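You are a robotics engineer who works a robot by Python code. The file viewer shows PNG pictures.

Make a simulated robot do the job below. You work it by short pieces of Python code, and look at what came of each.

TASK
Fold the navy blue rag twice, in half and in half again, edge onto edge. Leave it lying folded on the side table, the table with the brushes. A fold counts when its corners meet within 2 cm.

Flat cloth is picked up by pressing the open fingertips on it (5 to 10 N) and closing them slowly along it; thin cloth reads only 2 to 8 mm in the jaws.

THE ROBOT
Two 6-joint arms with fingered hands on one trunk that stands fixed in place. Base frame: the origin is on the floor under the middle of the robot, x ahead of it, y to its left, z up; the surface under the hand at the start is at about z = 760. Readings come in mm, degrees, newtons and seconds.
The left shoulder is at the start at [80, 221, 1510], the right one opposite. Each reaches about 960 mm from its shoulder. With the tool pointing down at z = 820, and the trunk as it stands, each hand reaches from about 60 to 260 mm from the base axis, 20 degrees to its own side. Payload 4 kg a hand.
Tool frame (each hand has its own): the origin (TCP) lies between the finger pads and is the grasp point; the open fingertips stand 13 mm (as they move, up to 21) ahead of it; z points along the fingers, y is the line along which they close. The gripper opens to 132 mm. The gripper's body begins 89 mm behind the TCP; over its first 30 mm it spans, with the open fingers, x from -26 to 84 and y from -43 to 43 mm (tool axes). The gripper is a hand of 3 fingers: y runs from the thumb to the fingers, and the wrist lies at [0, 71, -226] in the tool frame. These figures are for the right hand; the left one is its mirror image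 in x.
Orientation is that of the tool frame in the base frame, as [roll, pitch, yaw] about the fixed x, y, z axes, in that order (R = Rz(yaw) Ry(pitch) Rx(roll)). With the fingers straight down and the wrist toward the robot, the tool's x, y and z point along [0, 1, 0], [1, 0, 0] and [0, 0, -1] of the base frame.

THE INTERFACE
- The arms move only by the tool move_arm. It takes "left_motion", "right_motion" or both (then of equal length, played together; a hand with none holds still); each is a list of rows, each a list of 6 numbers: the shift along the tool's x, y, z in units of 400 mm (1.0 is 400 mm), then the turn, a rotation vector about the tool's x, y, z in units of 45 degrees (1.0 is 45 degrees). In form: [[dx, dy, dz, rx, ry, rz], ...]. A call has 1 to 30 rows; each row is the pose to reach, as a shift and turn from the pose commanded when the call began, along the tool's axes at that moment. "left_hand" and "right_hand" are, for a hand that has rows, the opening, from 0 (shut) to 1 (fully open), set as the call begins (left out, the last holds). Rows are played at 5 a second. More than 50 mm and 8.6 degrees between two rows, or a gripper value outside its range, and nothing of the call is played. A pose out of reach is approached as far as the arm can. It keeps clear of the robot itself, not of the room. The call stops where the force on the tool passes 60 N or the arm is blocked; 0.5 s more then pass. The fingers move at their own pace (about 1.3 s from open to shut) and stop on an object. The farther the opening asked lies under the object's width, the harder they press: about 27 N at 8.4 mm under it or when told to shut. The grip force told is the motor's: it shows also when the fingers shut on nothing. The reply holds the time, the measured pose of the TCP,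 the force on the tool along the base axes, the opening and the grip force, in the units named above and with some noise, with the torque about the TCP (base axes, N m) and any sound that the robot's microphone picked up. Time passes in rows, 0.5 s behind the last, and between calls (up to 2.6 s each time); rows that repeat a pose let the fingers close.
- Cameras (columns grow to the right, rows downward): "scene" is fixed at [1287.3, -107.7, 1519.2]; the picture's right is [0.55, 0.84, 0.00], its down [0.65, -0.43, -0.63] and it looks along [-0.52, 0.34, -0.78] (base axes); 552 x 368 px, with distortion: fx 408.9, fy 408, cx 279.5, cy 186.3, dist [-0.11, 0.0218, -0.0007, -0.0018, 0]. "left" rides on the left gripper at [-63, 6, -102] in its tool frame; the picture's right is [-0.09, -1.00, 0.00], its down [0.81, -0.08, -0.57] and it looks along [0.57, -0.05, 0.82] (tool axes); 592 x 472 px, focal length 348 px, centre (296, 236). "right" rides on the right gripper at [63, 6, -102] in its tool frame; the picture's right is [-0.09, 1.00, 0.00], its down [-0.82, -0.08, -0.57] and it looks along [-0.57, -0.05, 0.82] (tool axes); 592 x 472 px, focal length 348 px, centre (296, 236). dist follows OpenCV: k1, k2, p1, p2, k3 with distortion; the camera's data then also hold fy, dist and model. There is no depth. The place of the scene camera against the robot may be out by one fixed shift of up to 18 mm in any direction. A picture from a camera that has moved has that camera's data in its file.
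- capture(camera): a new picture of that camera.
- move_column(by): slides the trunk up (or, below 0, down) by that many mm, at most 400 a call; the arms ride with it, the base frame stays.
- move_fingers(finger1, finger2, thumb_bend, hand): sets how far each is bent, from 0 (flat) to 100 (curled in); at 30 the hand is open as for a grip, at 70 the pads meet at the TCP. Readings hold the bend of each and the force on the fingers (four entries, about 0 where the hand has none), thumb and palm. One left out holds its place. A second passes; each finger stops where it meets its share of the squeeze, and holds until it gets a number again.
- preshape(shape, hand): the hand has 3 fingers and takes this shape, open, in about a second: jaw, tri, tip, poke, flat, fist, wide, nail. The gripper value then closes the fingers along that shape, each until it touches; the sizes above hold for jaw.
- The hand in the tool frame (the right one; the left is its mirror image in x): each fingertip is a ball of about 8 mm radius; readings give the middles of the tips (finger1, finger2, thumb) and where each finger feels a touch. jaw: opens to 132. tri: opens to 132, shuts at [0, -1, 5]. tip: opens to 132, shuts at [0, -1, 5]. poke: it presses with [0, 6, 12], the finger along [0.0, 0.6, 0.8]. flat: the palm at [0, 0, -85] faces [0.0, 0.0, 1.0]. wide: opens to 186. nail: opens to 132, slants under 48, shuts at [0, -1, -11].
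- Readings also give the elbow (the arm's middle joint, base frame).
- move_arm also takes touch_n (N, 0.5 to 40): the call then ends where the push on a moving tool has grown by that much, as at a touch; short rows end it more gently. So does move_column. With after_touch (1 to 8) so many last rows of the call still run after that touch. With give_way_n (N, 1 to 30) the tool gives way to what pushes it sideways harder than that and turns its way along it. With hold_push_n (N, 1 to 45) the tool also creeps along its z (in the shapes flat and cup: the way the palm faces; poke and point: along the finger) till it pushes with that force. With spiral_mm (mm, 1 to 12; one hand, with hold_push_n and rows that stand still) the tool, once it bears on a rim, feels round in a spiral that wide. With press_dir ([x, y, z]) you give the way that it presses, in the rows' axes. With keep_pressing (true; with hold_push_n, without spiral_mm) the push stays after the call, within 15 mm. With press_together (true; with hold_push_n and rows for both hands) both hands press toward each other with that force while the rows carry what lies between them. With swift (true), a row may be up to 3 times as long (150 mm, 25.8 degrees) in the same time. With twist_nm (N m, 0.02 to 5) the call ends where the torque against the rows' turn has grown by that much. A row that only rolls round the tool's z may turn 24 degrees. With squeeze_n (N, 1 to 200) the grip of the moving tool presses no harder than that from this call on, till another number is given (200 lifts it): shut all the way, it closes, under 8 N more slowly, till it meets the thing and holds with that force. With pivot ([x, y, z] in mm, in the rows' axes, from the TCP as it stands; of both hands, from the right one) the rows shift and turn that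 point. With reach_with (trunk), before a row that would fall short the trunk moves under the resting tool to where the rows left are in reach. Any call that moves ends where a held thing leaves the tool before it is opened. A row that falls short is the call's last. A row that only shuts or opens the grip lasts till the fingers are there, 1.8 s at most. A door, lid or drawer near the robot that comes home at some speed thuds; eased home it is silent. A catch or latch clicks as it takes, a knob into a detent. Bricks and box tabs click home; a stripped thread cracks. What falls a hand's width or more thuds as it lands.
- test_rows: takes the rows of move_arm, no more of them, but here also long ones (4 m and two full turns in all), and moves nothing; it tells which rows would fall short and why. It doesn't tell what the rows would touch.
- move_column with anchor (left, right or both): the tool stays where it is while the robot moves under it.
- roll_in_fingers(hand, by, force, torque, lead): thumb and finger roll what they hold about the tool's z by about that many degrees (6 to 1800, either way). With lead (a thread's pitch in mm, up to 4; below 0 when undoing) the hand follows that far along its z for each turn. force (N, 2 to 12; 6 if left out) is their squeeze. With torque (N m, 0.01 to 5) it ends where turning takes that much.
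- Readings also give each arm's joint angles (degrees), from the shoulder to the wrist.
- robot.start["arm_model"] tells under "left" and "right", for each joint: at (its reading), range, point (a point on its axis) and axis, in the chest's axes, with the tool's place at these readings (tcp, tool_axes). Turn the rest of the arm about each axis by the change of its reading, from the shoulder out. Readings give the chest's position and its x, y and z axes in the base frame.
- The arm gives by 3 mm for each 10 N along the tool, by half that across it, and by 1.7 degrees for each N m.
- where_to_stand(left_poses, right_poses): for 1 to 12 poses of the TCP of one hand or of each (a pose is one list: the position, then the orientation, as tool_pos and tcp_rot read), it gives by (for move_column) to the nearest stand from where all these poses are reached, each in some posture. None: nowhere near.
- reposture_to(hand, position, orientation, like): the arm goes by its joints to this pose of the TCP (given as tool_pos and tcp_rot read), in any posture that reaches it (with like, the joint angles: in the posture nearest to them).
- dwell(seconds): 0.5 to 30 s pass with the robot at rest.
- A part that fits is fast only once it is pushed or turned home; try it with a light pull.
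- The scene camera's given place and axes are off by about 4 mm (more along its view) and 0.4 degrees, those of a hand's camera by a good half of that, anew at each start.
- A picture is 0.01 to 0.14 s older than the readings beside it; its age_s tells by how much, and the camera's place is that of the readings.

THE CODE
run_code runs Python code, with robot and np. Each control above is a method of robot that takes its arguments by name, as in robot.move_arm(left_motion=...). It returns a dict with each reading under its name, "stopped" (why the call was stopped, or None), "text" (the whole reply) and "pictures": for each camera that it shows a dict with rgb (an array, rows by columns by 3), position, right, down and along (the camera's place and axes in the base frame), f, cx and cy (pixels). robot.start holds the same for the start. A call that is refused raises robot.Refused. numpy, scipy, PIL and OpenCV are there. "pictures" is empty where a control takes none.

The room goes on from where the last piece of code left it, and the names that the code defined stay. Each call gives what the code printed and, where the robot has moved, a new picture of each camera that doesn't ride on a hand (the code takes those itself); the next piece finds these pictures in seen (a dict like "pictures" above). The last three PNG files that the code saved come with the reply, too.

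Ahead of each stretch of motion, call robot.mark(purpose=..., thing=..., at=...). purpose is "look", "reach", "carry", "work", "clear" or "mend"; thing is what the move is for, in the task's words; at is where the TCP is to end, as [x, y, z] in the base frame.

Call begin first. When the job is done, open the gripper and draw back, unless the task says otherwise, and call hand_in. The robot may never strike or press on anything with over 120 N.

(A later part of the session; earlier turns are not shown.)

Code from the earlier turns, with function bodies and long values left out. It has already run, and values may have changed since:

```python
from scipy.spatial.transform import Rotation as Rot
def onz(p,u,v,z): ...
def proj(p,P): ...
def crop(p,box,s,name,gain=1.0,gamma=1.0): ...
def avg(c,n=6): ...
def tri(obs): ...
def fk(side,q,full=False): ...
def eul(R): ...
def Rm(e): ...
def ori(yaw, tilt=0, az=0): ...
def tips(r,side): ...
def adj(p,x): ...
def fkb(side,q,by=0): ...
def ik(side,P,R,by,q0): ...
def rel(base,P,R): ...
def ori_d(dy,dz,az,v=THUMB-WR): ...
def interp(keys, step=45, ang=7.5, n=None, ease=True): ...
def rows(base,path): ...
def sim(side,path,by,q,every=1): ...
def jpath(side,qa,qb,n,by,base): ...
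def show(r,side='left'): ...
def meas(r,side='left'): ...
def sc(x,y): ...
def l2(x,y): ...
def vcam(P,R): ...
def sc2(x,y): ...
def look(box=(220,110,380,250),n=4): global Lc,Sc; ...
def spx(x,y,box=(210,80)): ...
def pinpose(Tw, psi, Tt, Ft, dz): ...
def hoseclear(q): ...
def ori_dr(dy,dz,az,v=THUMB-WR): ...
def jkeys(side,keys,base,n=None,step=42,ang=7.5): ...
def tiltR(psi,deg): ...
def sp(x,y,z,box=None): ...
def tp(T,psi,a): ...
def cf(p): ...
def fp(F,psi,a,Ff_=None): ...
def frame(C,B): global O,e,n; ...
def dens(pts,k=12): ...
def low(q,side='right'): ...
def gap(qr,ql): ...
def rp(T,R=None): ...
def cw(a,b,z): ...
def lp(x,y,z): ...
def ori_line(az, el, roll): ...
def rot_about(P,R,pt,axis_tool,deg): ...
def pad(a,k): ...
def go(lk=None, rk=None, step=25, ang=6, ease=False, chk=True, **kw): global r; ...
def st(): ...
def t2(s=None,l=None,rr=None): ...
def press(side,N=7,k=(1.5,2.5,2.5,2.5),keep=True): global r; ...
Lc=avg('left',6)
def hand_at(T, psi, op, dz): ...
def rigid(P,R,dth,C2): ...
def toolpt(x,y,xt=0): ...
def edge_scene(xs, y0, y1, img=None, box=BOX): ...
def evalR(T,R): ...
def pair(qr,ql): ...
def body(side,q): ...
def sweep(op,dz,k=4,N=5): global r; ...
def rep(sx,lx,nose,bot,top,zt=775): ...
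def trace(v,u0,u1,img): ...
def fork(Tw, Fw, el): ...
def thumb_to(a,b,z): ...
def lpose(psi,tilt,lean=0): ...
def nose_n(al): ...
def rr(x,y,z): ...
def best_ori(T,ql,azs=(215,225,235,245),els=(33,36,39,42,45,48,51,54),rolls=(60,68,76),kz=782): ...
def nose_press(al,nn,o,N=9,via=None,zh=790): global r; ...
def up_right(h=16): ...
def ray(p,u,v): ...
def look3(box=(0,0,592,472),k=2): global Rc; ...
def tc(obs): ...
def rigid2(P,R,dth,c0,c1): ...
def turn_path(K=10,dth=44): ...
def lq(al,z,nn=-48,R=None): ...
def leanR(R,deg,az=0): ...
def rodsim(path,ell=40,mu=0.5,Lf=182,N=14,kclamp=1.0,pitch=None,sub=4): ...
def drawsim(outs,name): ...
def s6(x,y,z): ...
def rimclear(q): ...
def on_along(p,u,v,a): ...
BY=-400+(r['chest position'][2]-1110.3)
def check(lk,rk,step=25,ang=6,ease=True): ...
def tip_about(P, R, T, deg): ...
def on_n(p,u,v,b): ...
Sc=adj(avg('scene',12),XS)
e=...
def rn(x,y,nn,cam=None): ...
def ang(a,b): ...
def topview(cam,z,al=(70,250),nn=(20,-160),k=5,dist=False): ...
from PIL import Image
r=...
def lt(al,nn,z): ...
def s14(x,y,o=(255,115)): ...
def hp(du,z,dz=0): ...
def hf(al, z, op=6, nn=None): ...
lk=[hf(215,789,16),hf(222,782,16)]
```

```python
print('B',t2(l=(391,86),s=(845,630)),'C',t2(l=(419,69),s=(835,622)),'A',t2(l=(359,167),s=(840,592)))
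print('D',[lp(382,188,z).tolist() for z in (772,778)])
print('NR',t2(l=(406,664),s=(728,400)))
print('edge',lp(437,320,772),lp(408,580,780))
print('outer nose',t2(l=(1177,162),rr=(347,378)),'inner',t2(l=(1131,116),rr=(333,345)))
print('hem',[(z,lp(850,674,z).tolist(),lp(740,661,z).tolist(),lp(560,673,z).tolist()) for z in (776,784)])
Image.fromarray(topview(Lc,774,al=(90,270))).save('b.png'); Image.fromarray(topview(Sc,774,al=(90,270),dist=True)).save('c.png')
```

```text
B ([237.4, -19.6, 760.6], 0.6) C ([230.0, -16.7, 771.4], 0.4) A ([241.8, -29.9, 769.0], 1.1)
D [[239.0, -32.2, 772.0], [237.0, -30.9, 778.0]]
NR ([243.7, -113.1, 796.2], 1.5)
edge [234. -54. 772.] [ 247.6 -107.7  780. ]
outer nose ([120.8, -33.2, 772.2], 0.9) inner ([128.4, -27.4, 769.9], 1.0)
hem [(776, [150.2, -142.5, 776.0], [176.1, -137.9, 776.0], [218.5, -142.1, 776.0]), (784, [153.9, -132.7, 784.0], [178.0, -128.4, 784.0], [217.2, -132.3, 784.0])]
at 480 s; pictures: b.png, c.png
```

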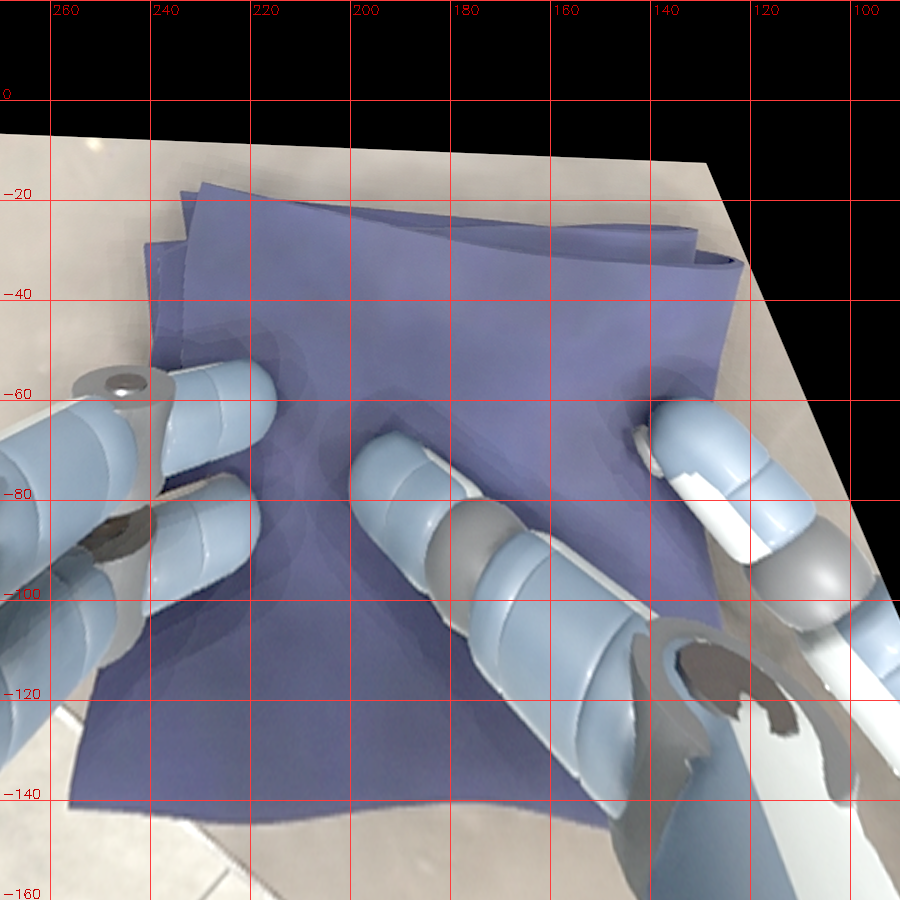

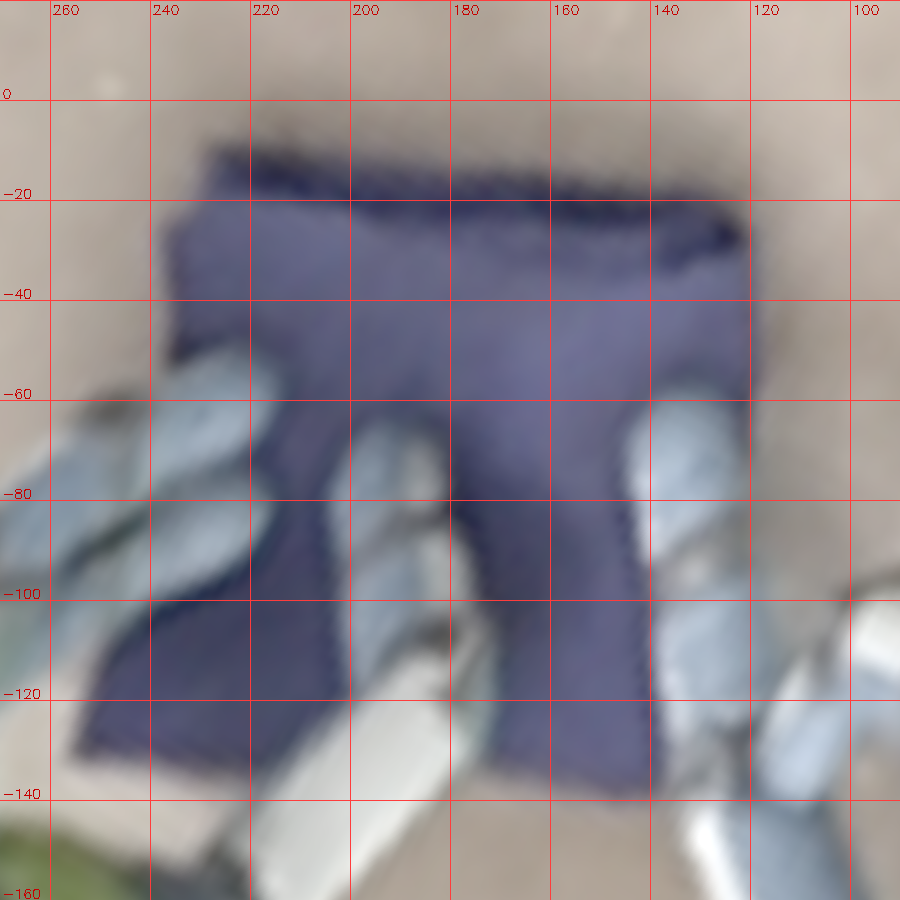

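```python
def edge_d(p): return (p[0]-p[1]-257.5)/np.sqrt(2)
robot.mark(purpose="clear",thing="navy blue rag",at=[float(v) for v in meas(r,'right')[0]+[0,0,38]])
P,R=meas(r,'right')
go(rk=[(P+[0,0,16],R),(P+[0,0,40]-8*e,R)],step=12,ease=True)
P,R=meas(r,'left'); T=tips(r,'left')[2]; print(T,edge_d(T))
Tend=T+np.array([-1,1,0])/np.sqrt(2)*(edge_d(T)-11)
def dragpose(P,R,T,Tn,deg):
    Q=Rot.from_euler('z',deg,degrees=True).as_matrix(); return (Tn+Q@(P-T),Q@R)
def drag(Tn,deg,k,N=4,keep=True):
    global r
    P,R=meas(r,'left'); T=tips(r,'left')[2]; Tn=np.array([Tn[0],Tn[1],T[2]])
    w=np.ones(k); w[[0,-1]]=0.4; w[[1,-2]]=0.8; f=np.cumsum(w)/w.sum()
    path=[dragpose(P,R,T,T+(Tn-T)*x,deg*x) for x in f]
    r=robot.move_arm(left_motion=rows((P,R),path+[path[-1]]),hold_push_n=N,press_dir=(R.T@np.array([0,0,-1.])).tolist(),keep_pressing=keep); st()
robot.mark(purpose="mend",thing="navy blue rag",at=[float(v) for v in dragpose(P,R,T,Tend,56)[0]])
drag(T+(Tend-T)*0.5,32,11)
look3()
```

```text
rows 6 err 0.0 gap 22.0 hose 94.0 low 899.0
t 481.3 None L [[221.4, -56.6, 778.3], [224.5, -79.8, 776.2], [190.5, -73.0, 778.1]] [-0.8, 0.6, 4.4] R thumb [124.3, -68.4, 809.9] [-0.3, 0.0, 0.9]
[710.21426157 321.01053728 778.11672743] 93.12859655819041
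t 484.0 None L [[252.4, -106.2, 779.0], [243.2, -127.7, 779.3], [217.5, -104.0, 778.8]] [0.5, -1.1, 3.5] R thumb [124.2, -68.4, 809.8] [0.4, 0.4, -0.1]
at 484 s; pictures: scene, b.png, c.png, a.png
```

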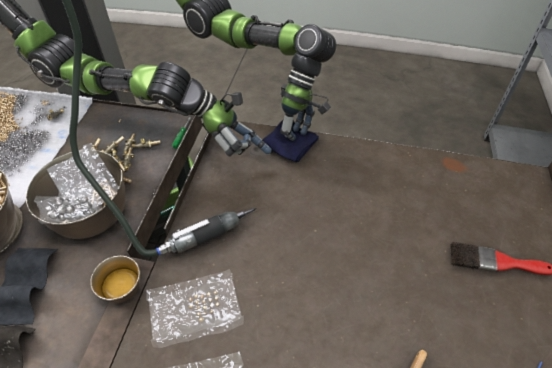

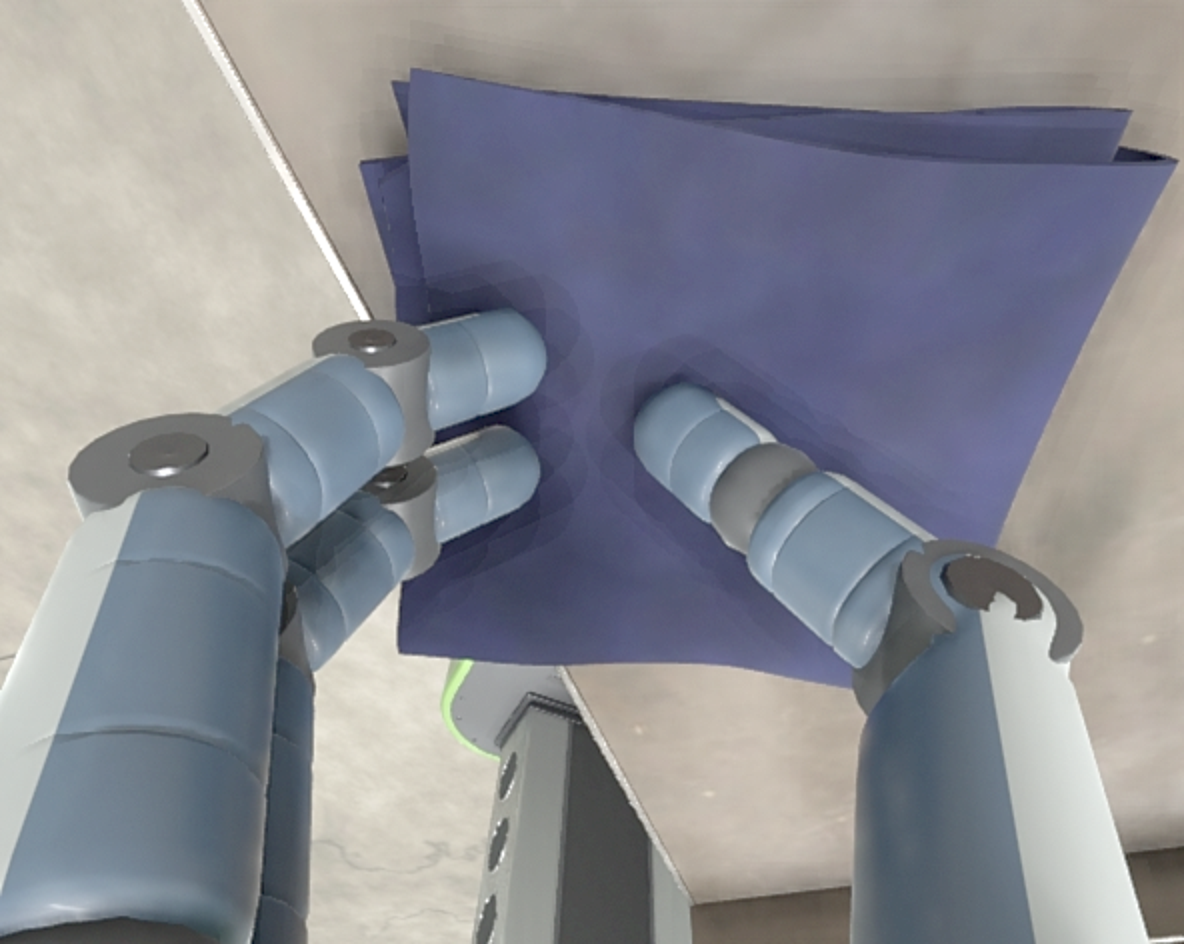

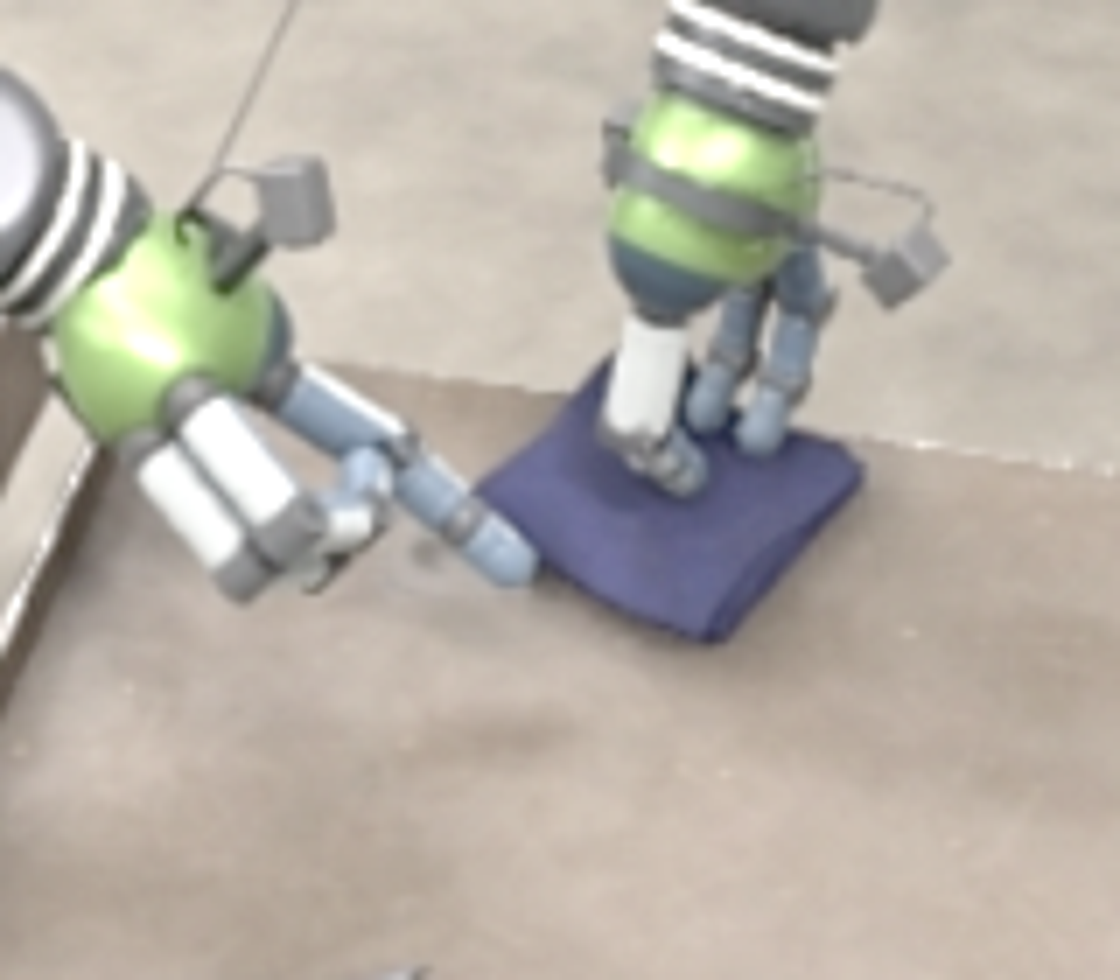

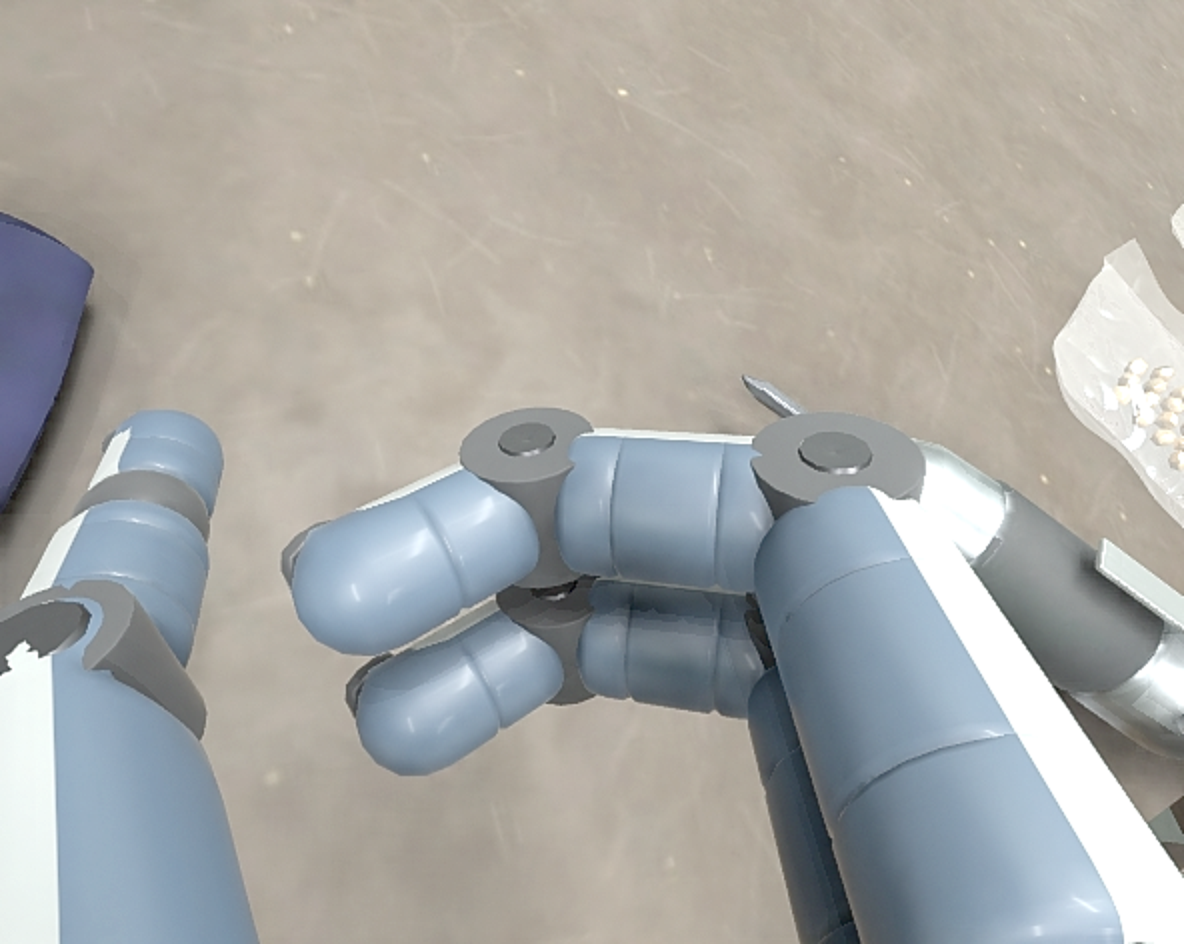

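```python
E=np.array([onz(Lc,*l2(*p),760) for p in [(184,0),(275,165),(360,318),(200,0),(287,163),(372,318),(560,672),(690,902)]])
print(E.round(1).tolist(),(E[:,0]-E[:,1]).round(1))
tp=tips(r,'left'); print(tp.round(1), 'psi',np.degrees(np.arctan2(*(((tp[0]+tp[1])/2-tp[2])[[1,0]]))))
Cw=onz(Lc,*l2(410,69),772); NRw=onz(Lc,*l2(398,652),788); Mw=onz(Lc,*l2(429,318),772); print(Cw,Mw,NRw,np.degrees(np.arctan2(*((Cw-NRw)[[1,0]]))))
```

```text
[[703.8, 448.9, 760.0], [686.2, 431.7, 760.0], [665.4, 411.4, 760.0], [704.9, 446.7, 760.0], [687.4, 429.9, 760.0], [666.5, 409.3, 760.0], [588.1, 334.3, 760.0], [487.7, 234.2, 760.0]] [254.9 254.4 254.  258.2 257.5 257.2 253.8 253.5]
[[680.9 384.8 779. ]
 [658.9 376.9 779.3]
 [680.9 349.8 778.8]] psi 109.52978478777449
[712.4702576  412.61682879 772.        ] [677.5019254 398.4445613 772.       ] [610.33906038 379.77738158 788.        ] 17.82476783257886
at 484 s; pictures: none, as the robot has not moved
```

```python
def edge_d(p): return (p[0]-p[1]-254.5)/np.sqrt(2)
P,R=meas(r,'left'); T=tips(r,'left')[2]
Tend=T+np.array([-1,1,0])/np.sqrt(2)*(edge_d(T)-11.5)
robot.mark(purpose="mend",thing="navy blue rag",at=[float(v) for v in dragpose(P,R,T,Tend,28)[0]])
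drag(Tend,28,11)
tp=tips(r,'left'); print(tp.round(1),[round(edge_d(t),1) for t in tp])
look3()
```

```text
t 486.7 None L [[275.8, -154.9, 778.2], [256.9, -168.4, 777.9], [245.9, -134.9, 777.5]] [1.0, -0.4, 3.5] R thumb [124.4, -68.1, 809.5] [0.4, -0.1, 0.3]
[[633.7 411.1 778.2]
 [619.1 393.1 777.9]
 [651.9 380.1 777.5]] [np.float64(-22.5), np.float64(-20.1), np.float64(12.2)]
at 487 s; pictures: scene, b.png, c.png, a.png
```

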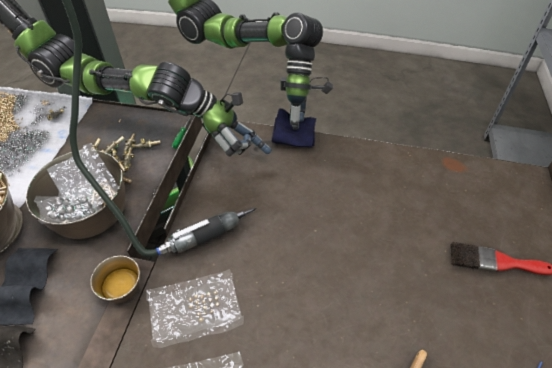

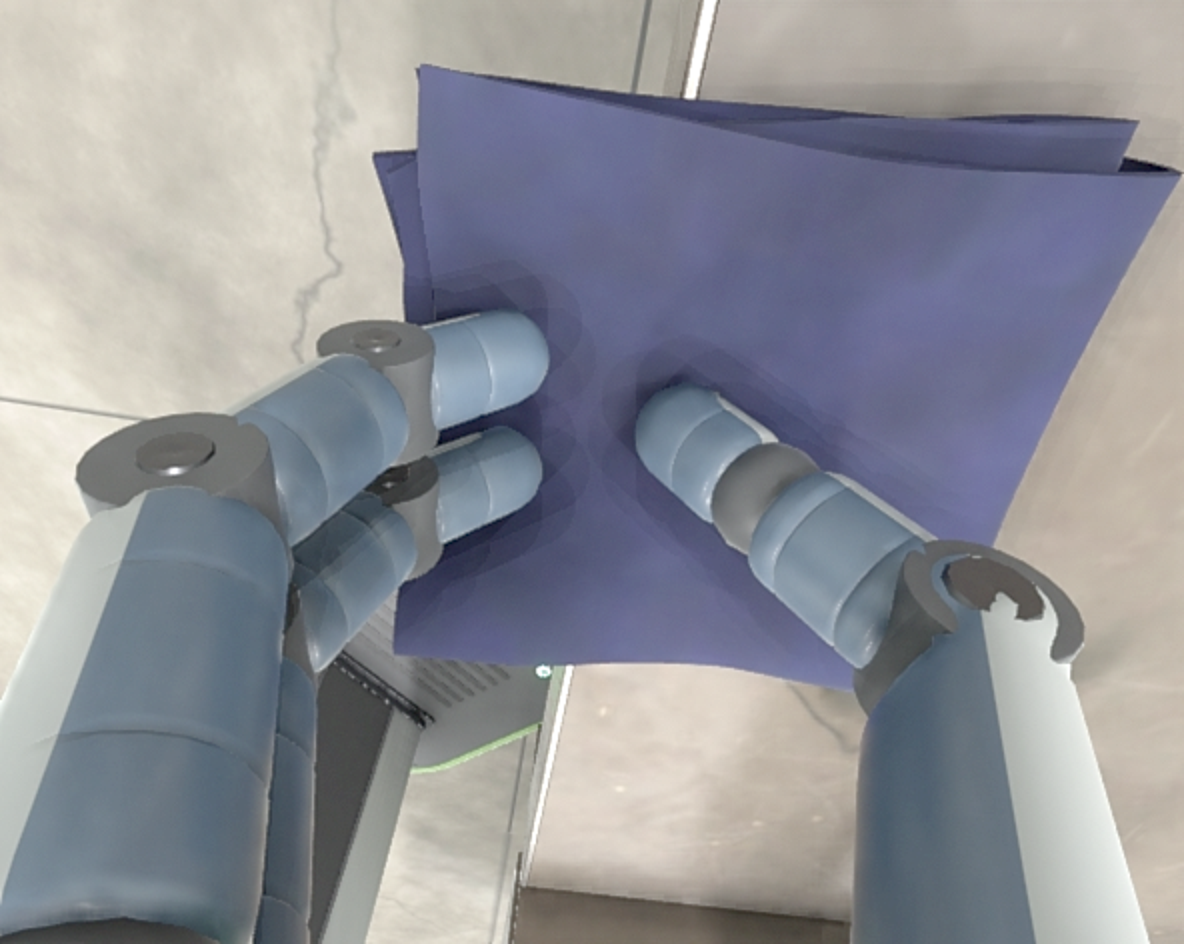

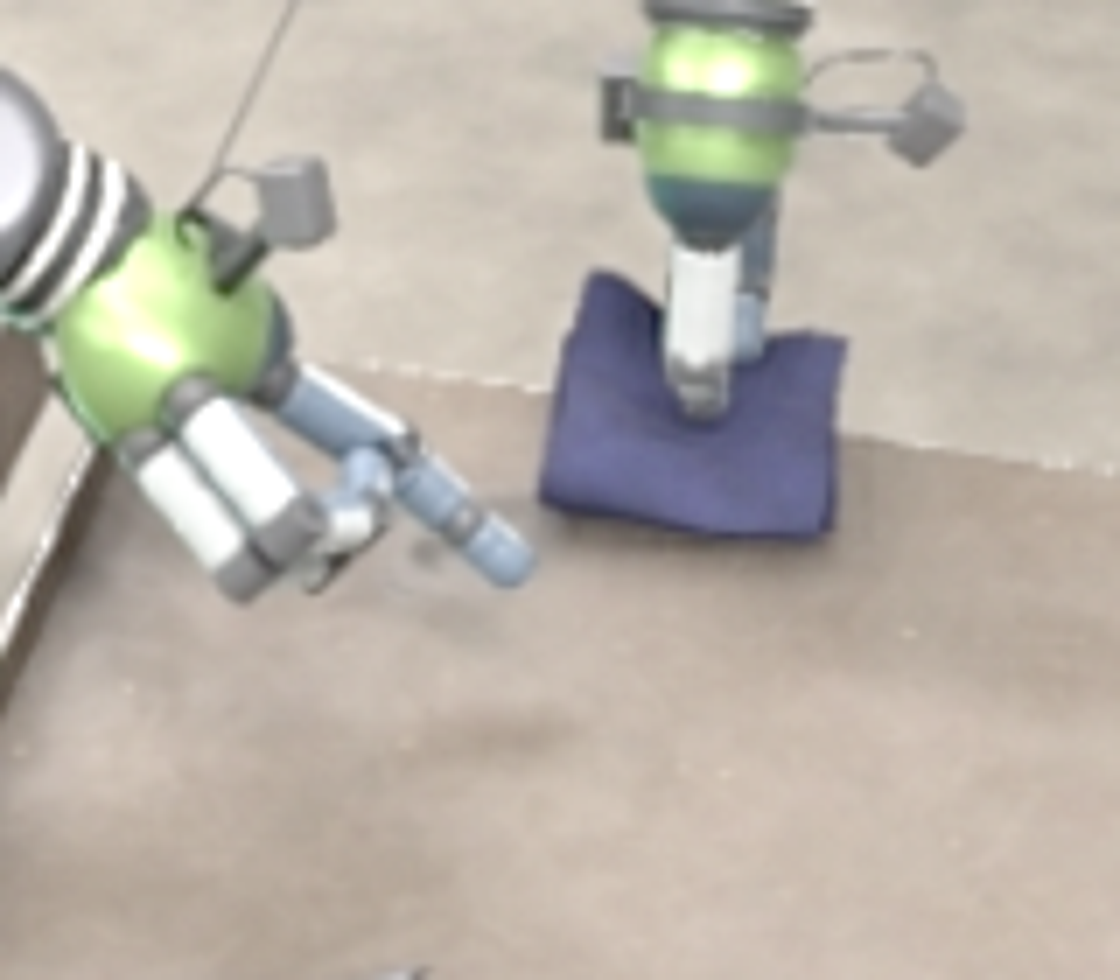

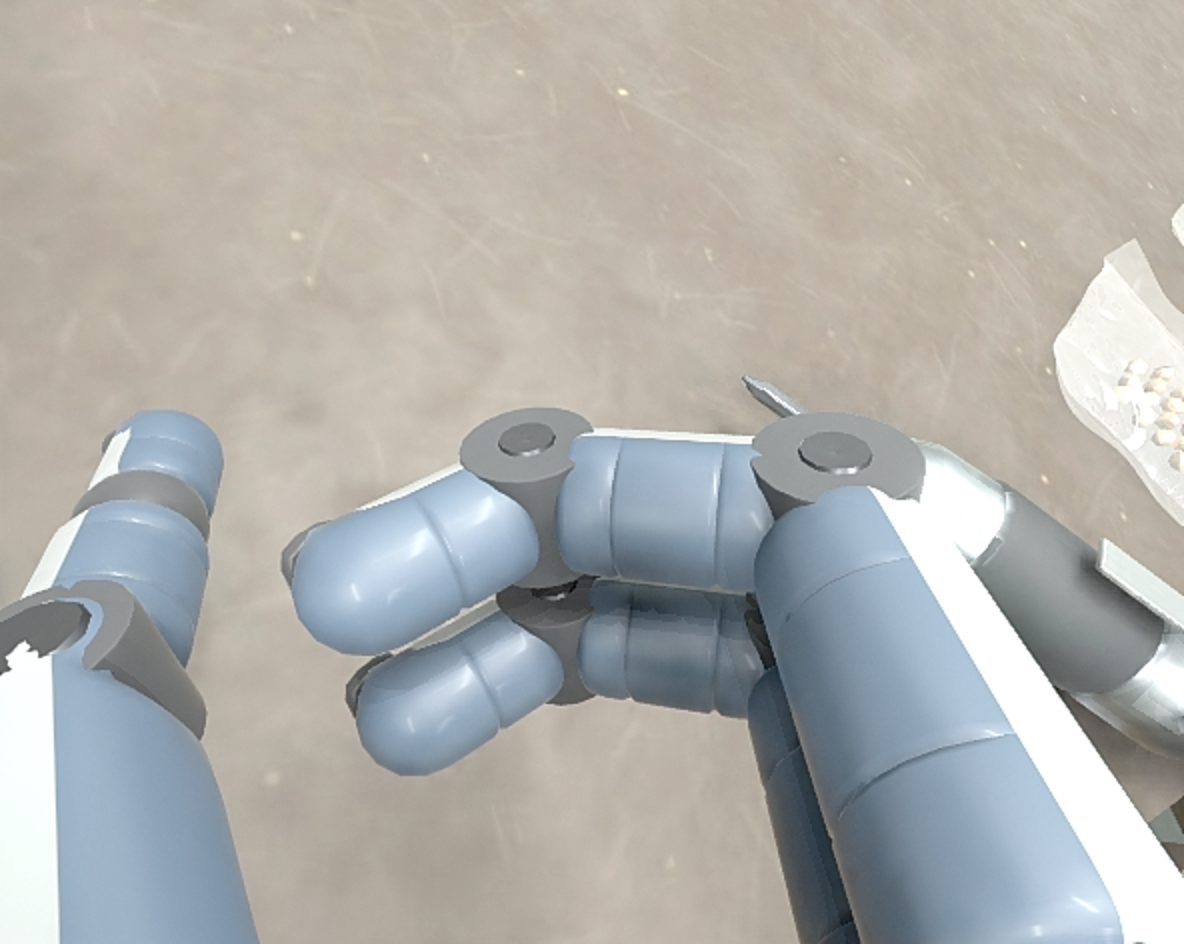

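```python
frame([680,425.5,0],[680-70.71,425.5+70.71,0]); AX=135
P,R=meas(r,'left'); T=tips(r,'left')[2]; st()
print('C',t2(l=(420,65),s=(847,338)),'NR',t2(l=(394,654),s=(598,271)))
def tilt_left(deg,k,N=4,roll=True,extra=np.zeros(3)):
    global r
    P,R=meas(r,'left'); T=tips(r,'left')[2]
    w=np.ones(k); w[[0,-1]]=0.5; f=np.cumsum(w)/w.sum(); path=[]
    ax=np.cross([0,0,1.],e)   # positive: fingers (ahead along e) go down
    for x in f:
        Q=Rot.from_rotvec(ax*np.radians(deg*x)).as_matrix(); Tn=T+(8*np.radians(deg*x)*e if roll else 0)+extra*x
        path.append((Tn+Q@(P-T),Q@R))
    ql=np.array(r['left_joint angles'])
    for p in path: ql,er=ik('left',*p,BY,ql)
    print('end',cf(path[-1][0]+path[-1][1]@np.array(r['left_fingertips'][0])),'err',round(er,1),ql.round().tolist(),'gap',gap(np.array(r['right_joint angles']),ql))
    r=robot.move_arm(left_motion=rows((P,R),path+[path[-1]]),hold_push_n=N,press_dir=(R.T@np.array([0,0,-1.])).tolist(),keep_pressing=True); st()
robot.mark(purpose="mend",thing="navy blue rag",at=[float(v) for v in P+[0,0,-9]+3*e])
tilt_left(30,8)
look3()
```

```text
axis 135.0 C [680.  425.5   0. ] B [609.3 496.2   0. ] [100.   0.   0.]
t 486.7 None L [[22.5, -42.9, 778.2], [20.1, -66.0, 777.9], [-12.2, -52.0, 777.5]] [1.0, -0.4, 3.5] R thumb [-142.7, -98.8, 809.5] [0.4, -0.1, 0.3]
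C ([36.4, -3.5, 774.1], 0.3) NR ([35.1, -103.0, 793.1], 1.5)
end [ 22.4 -42.9 760.7] err 0.0 [34.0, 23.0, 0.0, 78.0, 66.0, -82.0, 107.0] gap 127
t 488.8 None L [[25.3, -43.2, 762.4], [24.3, -67.3, 763.4], [-4.6, -52.9, 778.5]] [-0.9, 1.2, 3.3] R thumb [-142.4, -99.0, 809.7] [-0.5, 0.0, 0.2]
at 489 s; pictures: scene, b.png, c.png, a.png
```

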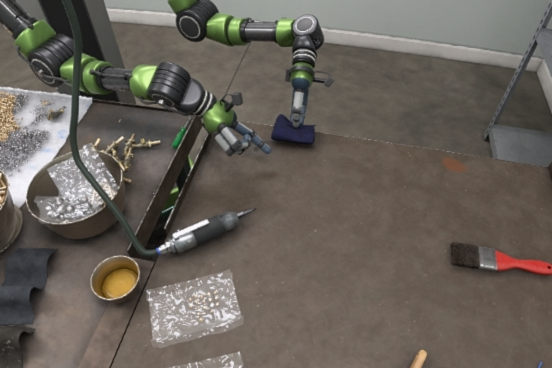

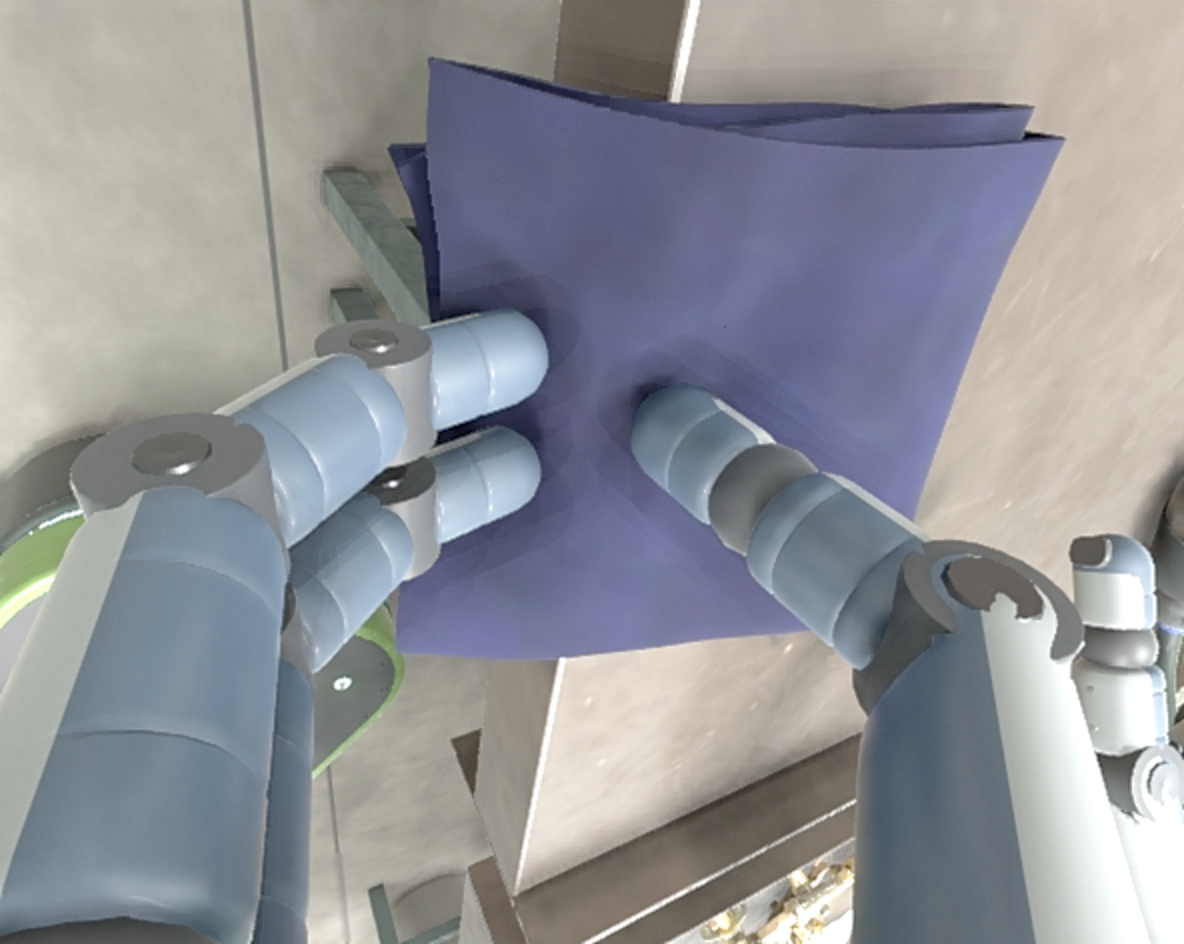

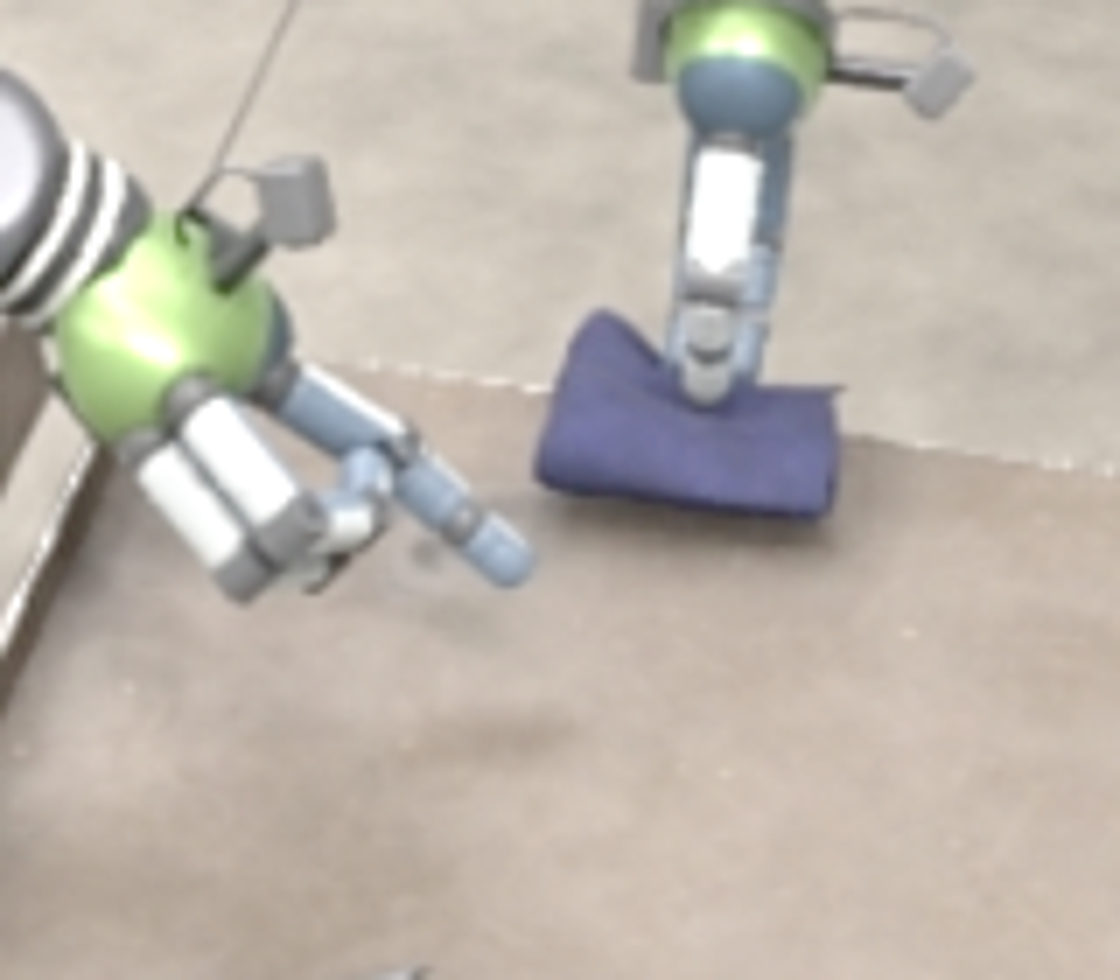

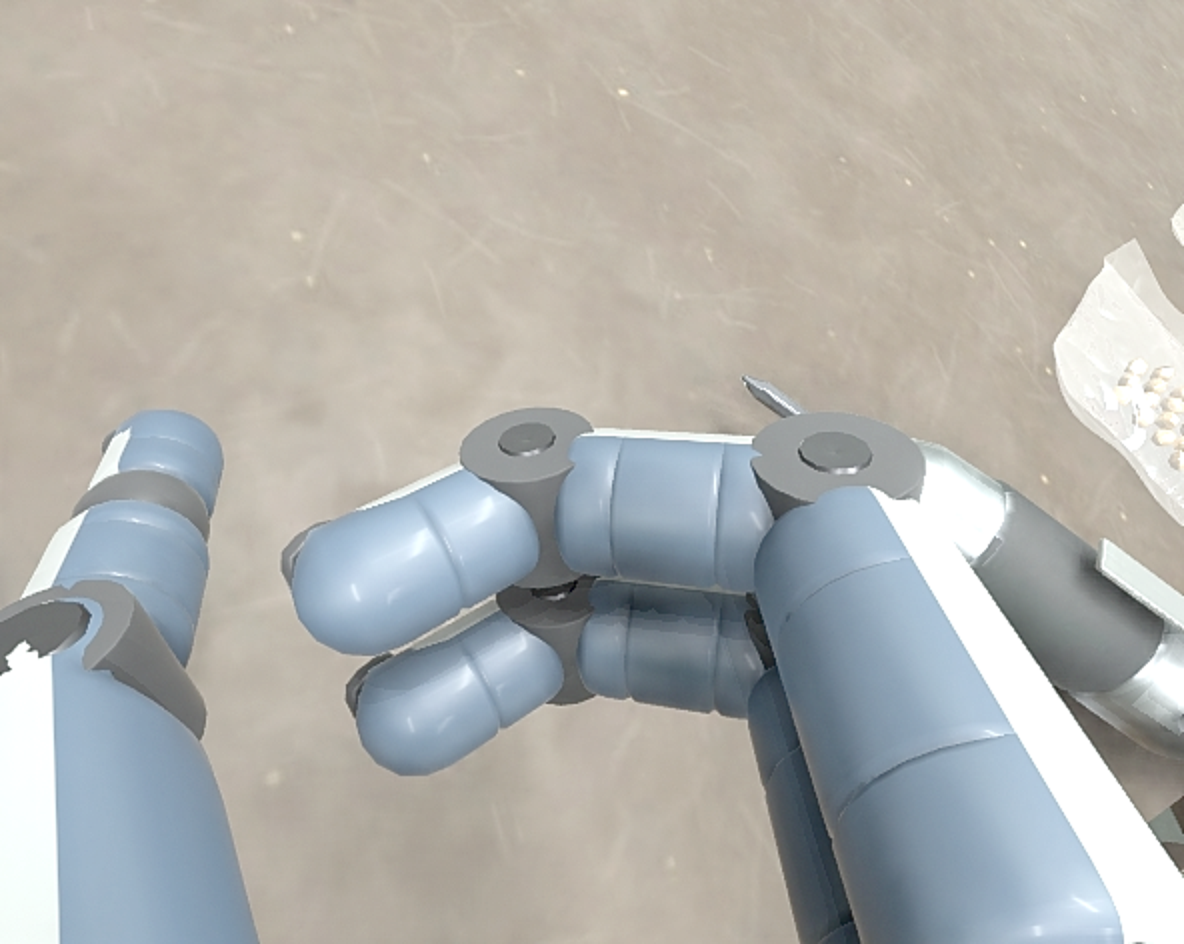

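```python
P,R=meas(r,'left')
robot.mark(purpose="mend",thing="navy blue rag",at=[float(v) for v in P-10*e])
path=[(P-s*e,R) for s in (2,4.5,7,9,10,10)]
r=robot.move_arm(left_motion=rows((P,R),path),hold_push_n=4,press_dir=(R.T@np.array([0,0,-1.])).tolist(),keep_pressing=True); st()
look3()
```

```text
t 490.2 None L [[17.9, -41.0, 762.6], [16.4, -65.6, 763.3], [-12.8, -51.0, 778.6]] [-4.8, 4.9, 5.1] R thumb [-142.3, -99.0, 809.9] [-0.5, -0.6, -0.2]
at 490 s; pictures: scene, b.png, c.png, a.png
```

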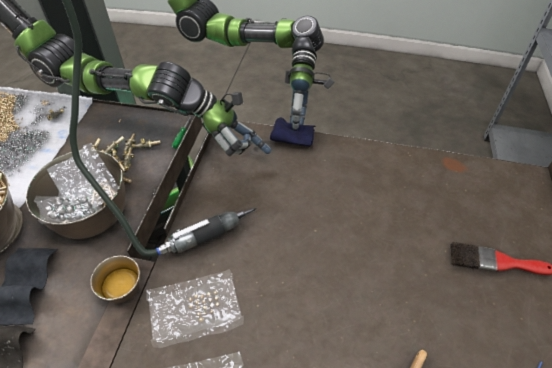

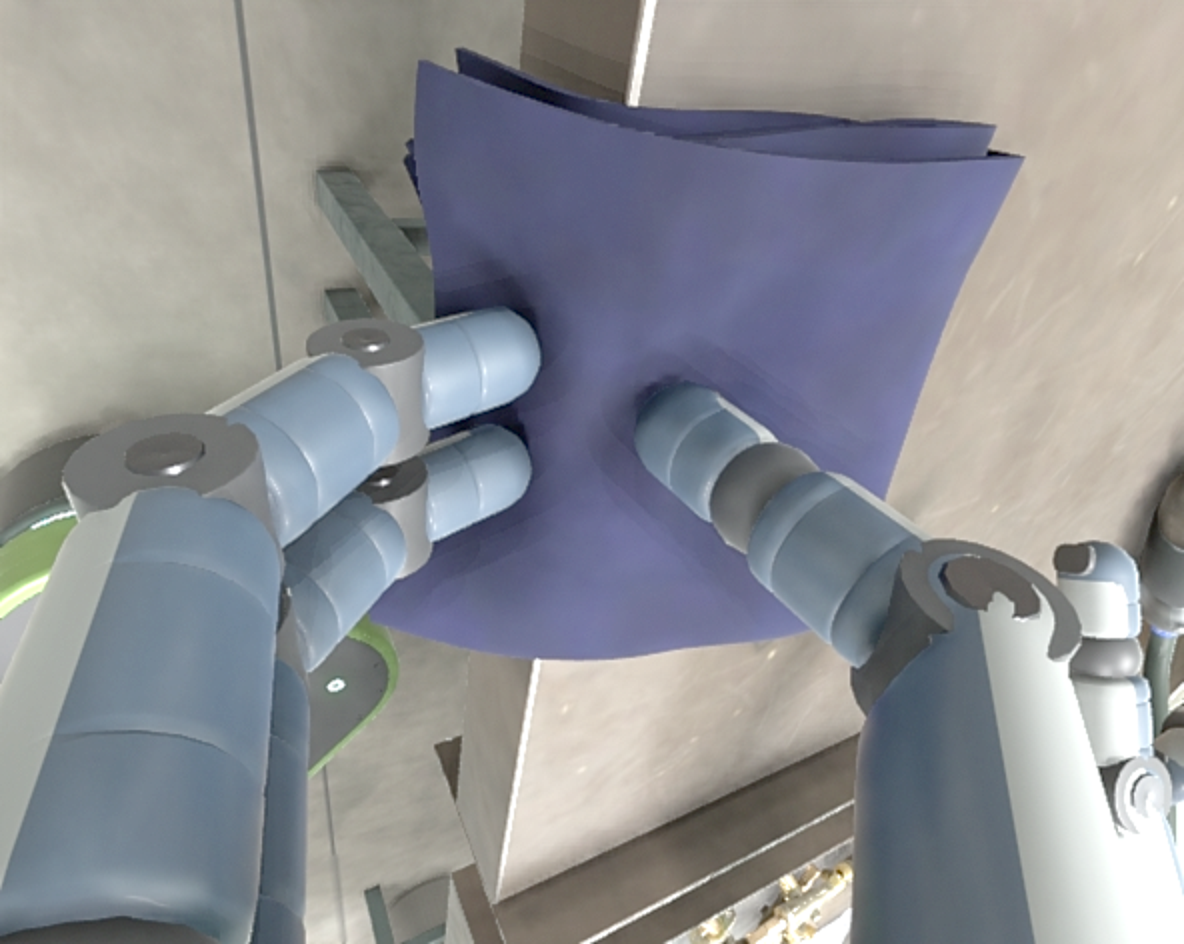

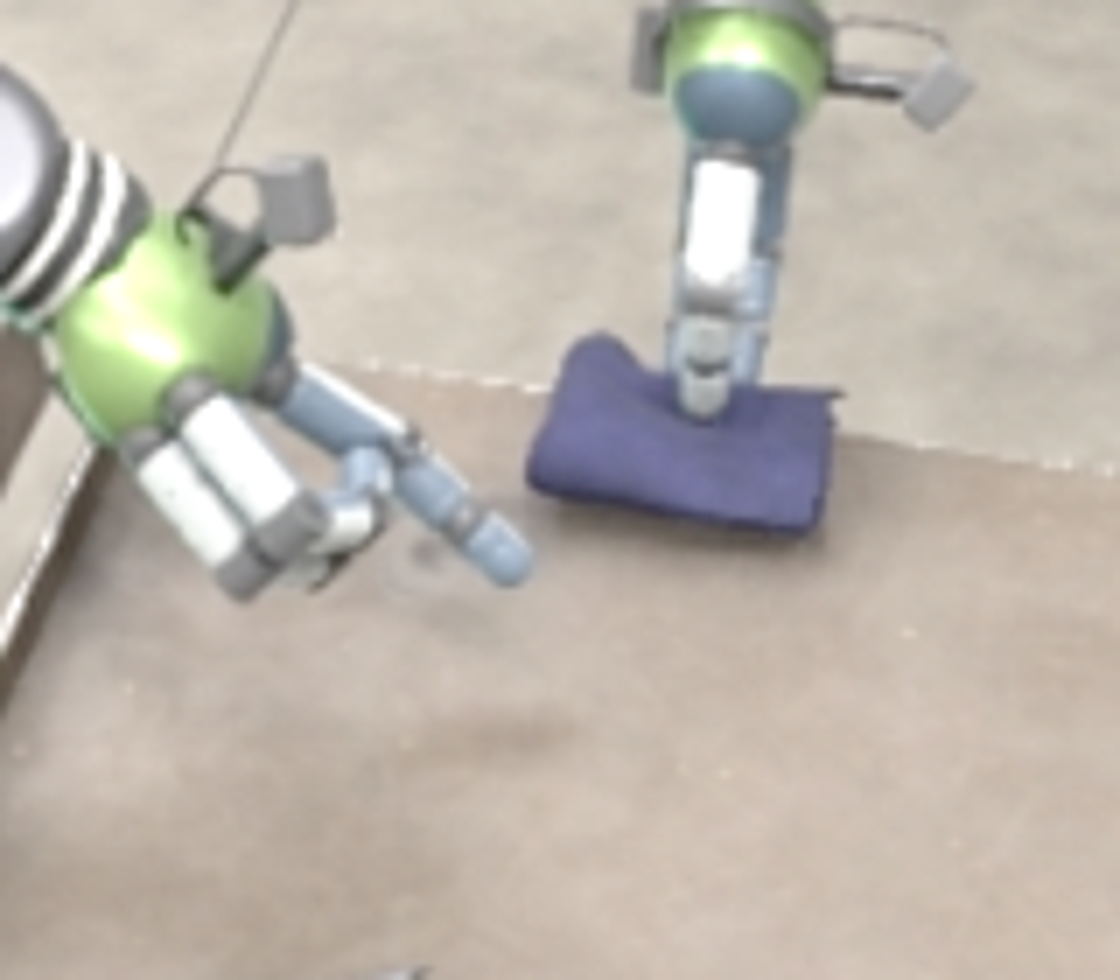

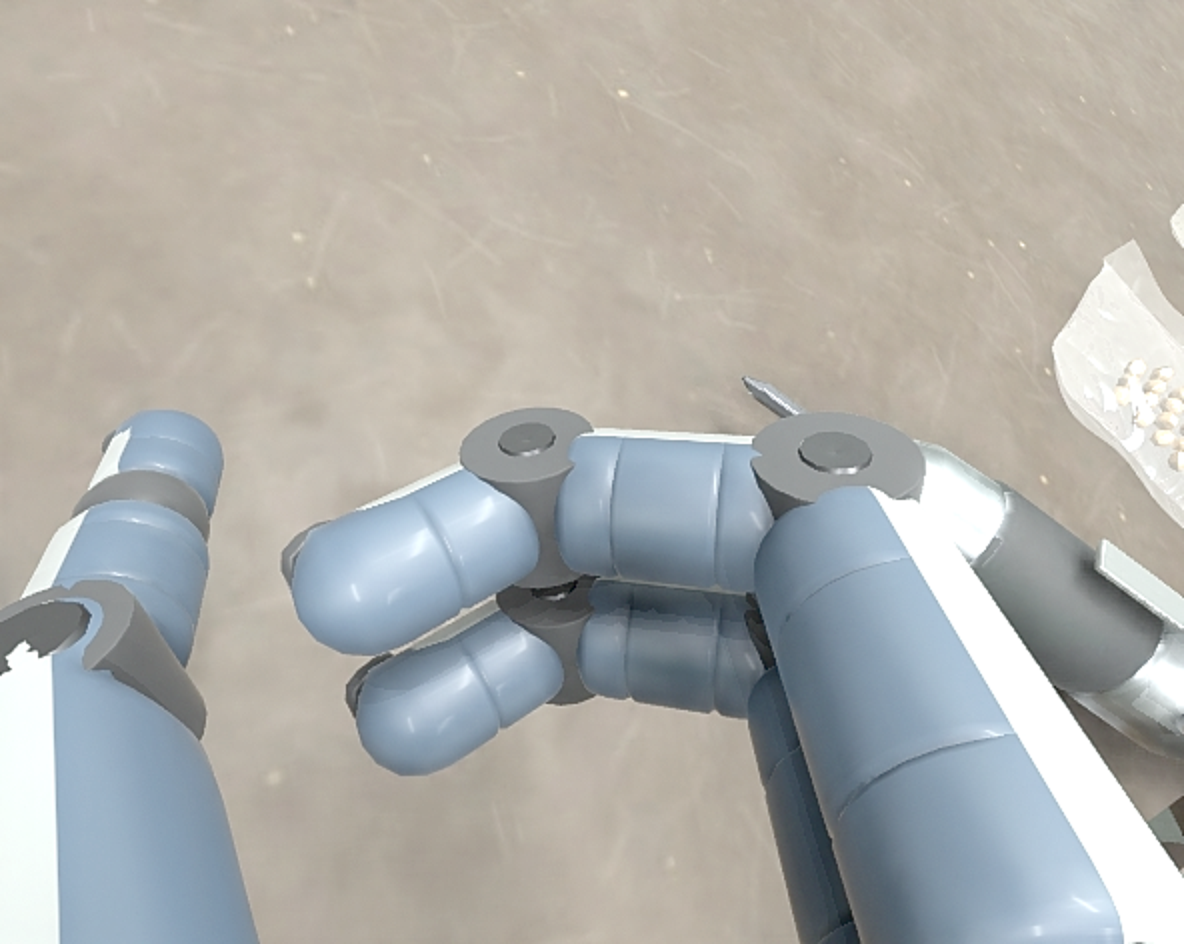

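```python
P,R=meas(r,'left')
robot.mark(purpose="mend",thing="navy blue rag",at=[float(v) for v in P+[0,0,13]-3*e])
tilt_left(-48,11,extra=3*e)
look3()
```

```text
end [ 16.  -41.  790.7] err 0.0 [15.0, 37.0, 0.0, 70.0, 16.0, -95.0, 126.0] gap 83
t 493.0 None L [[9.9, -42.6, 781.8], [8.6, -66.2, 781.8], [-16.5, -51.8, 776.2]] [1.5, -1.5, 8.1] R thumb [-142.9, -99.2, 810.2] [0.5, 0.1, -0.3]
at 493 s; pictures: scene, b.png, c.png, a.png
```

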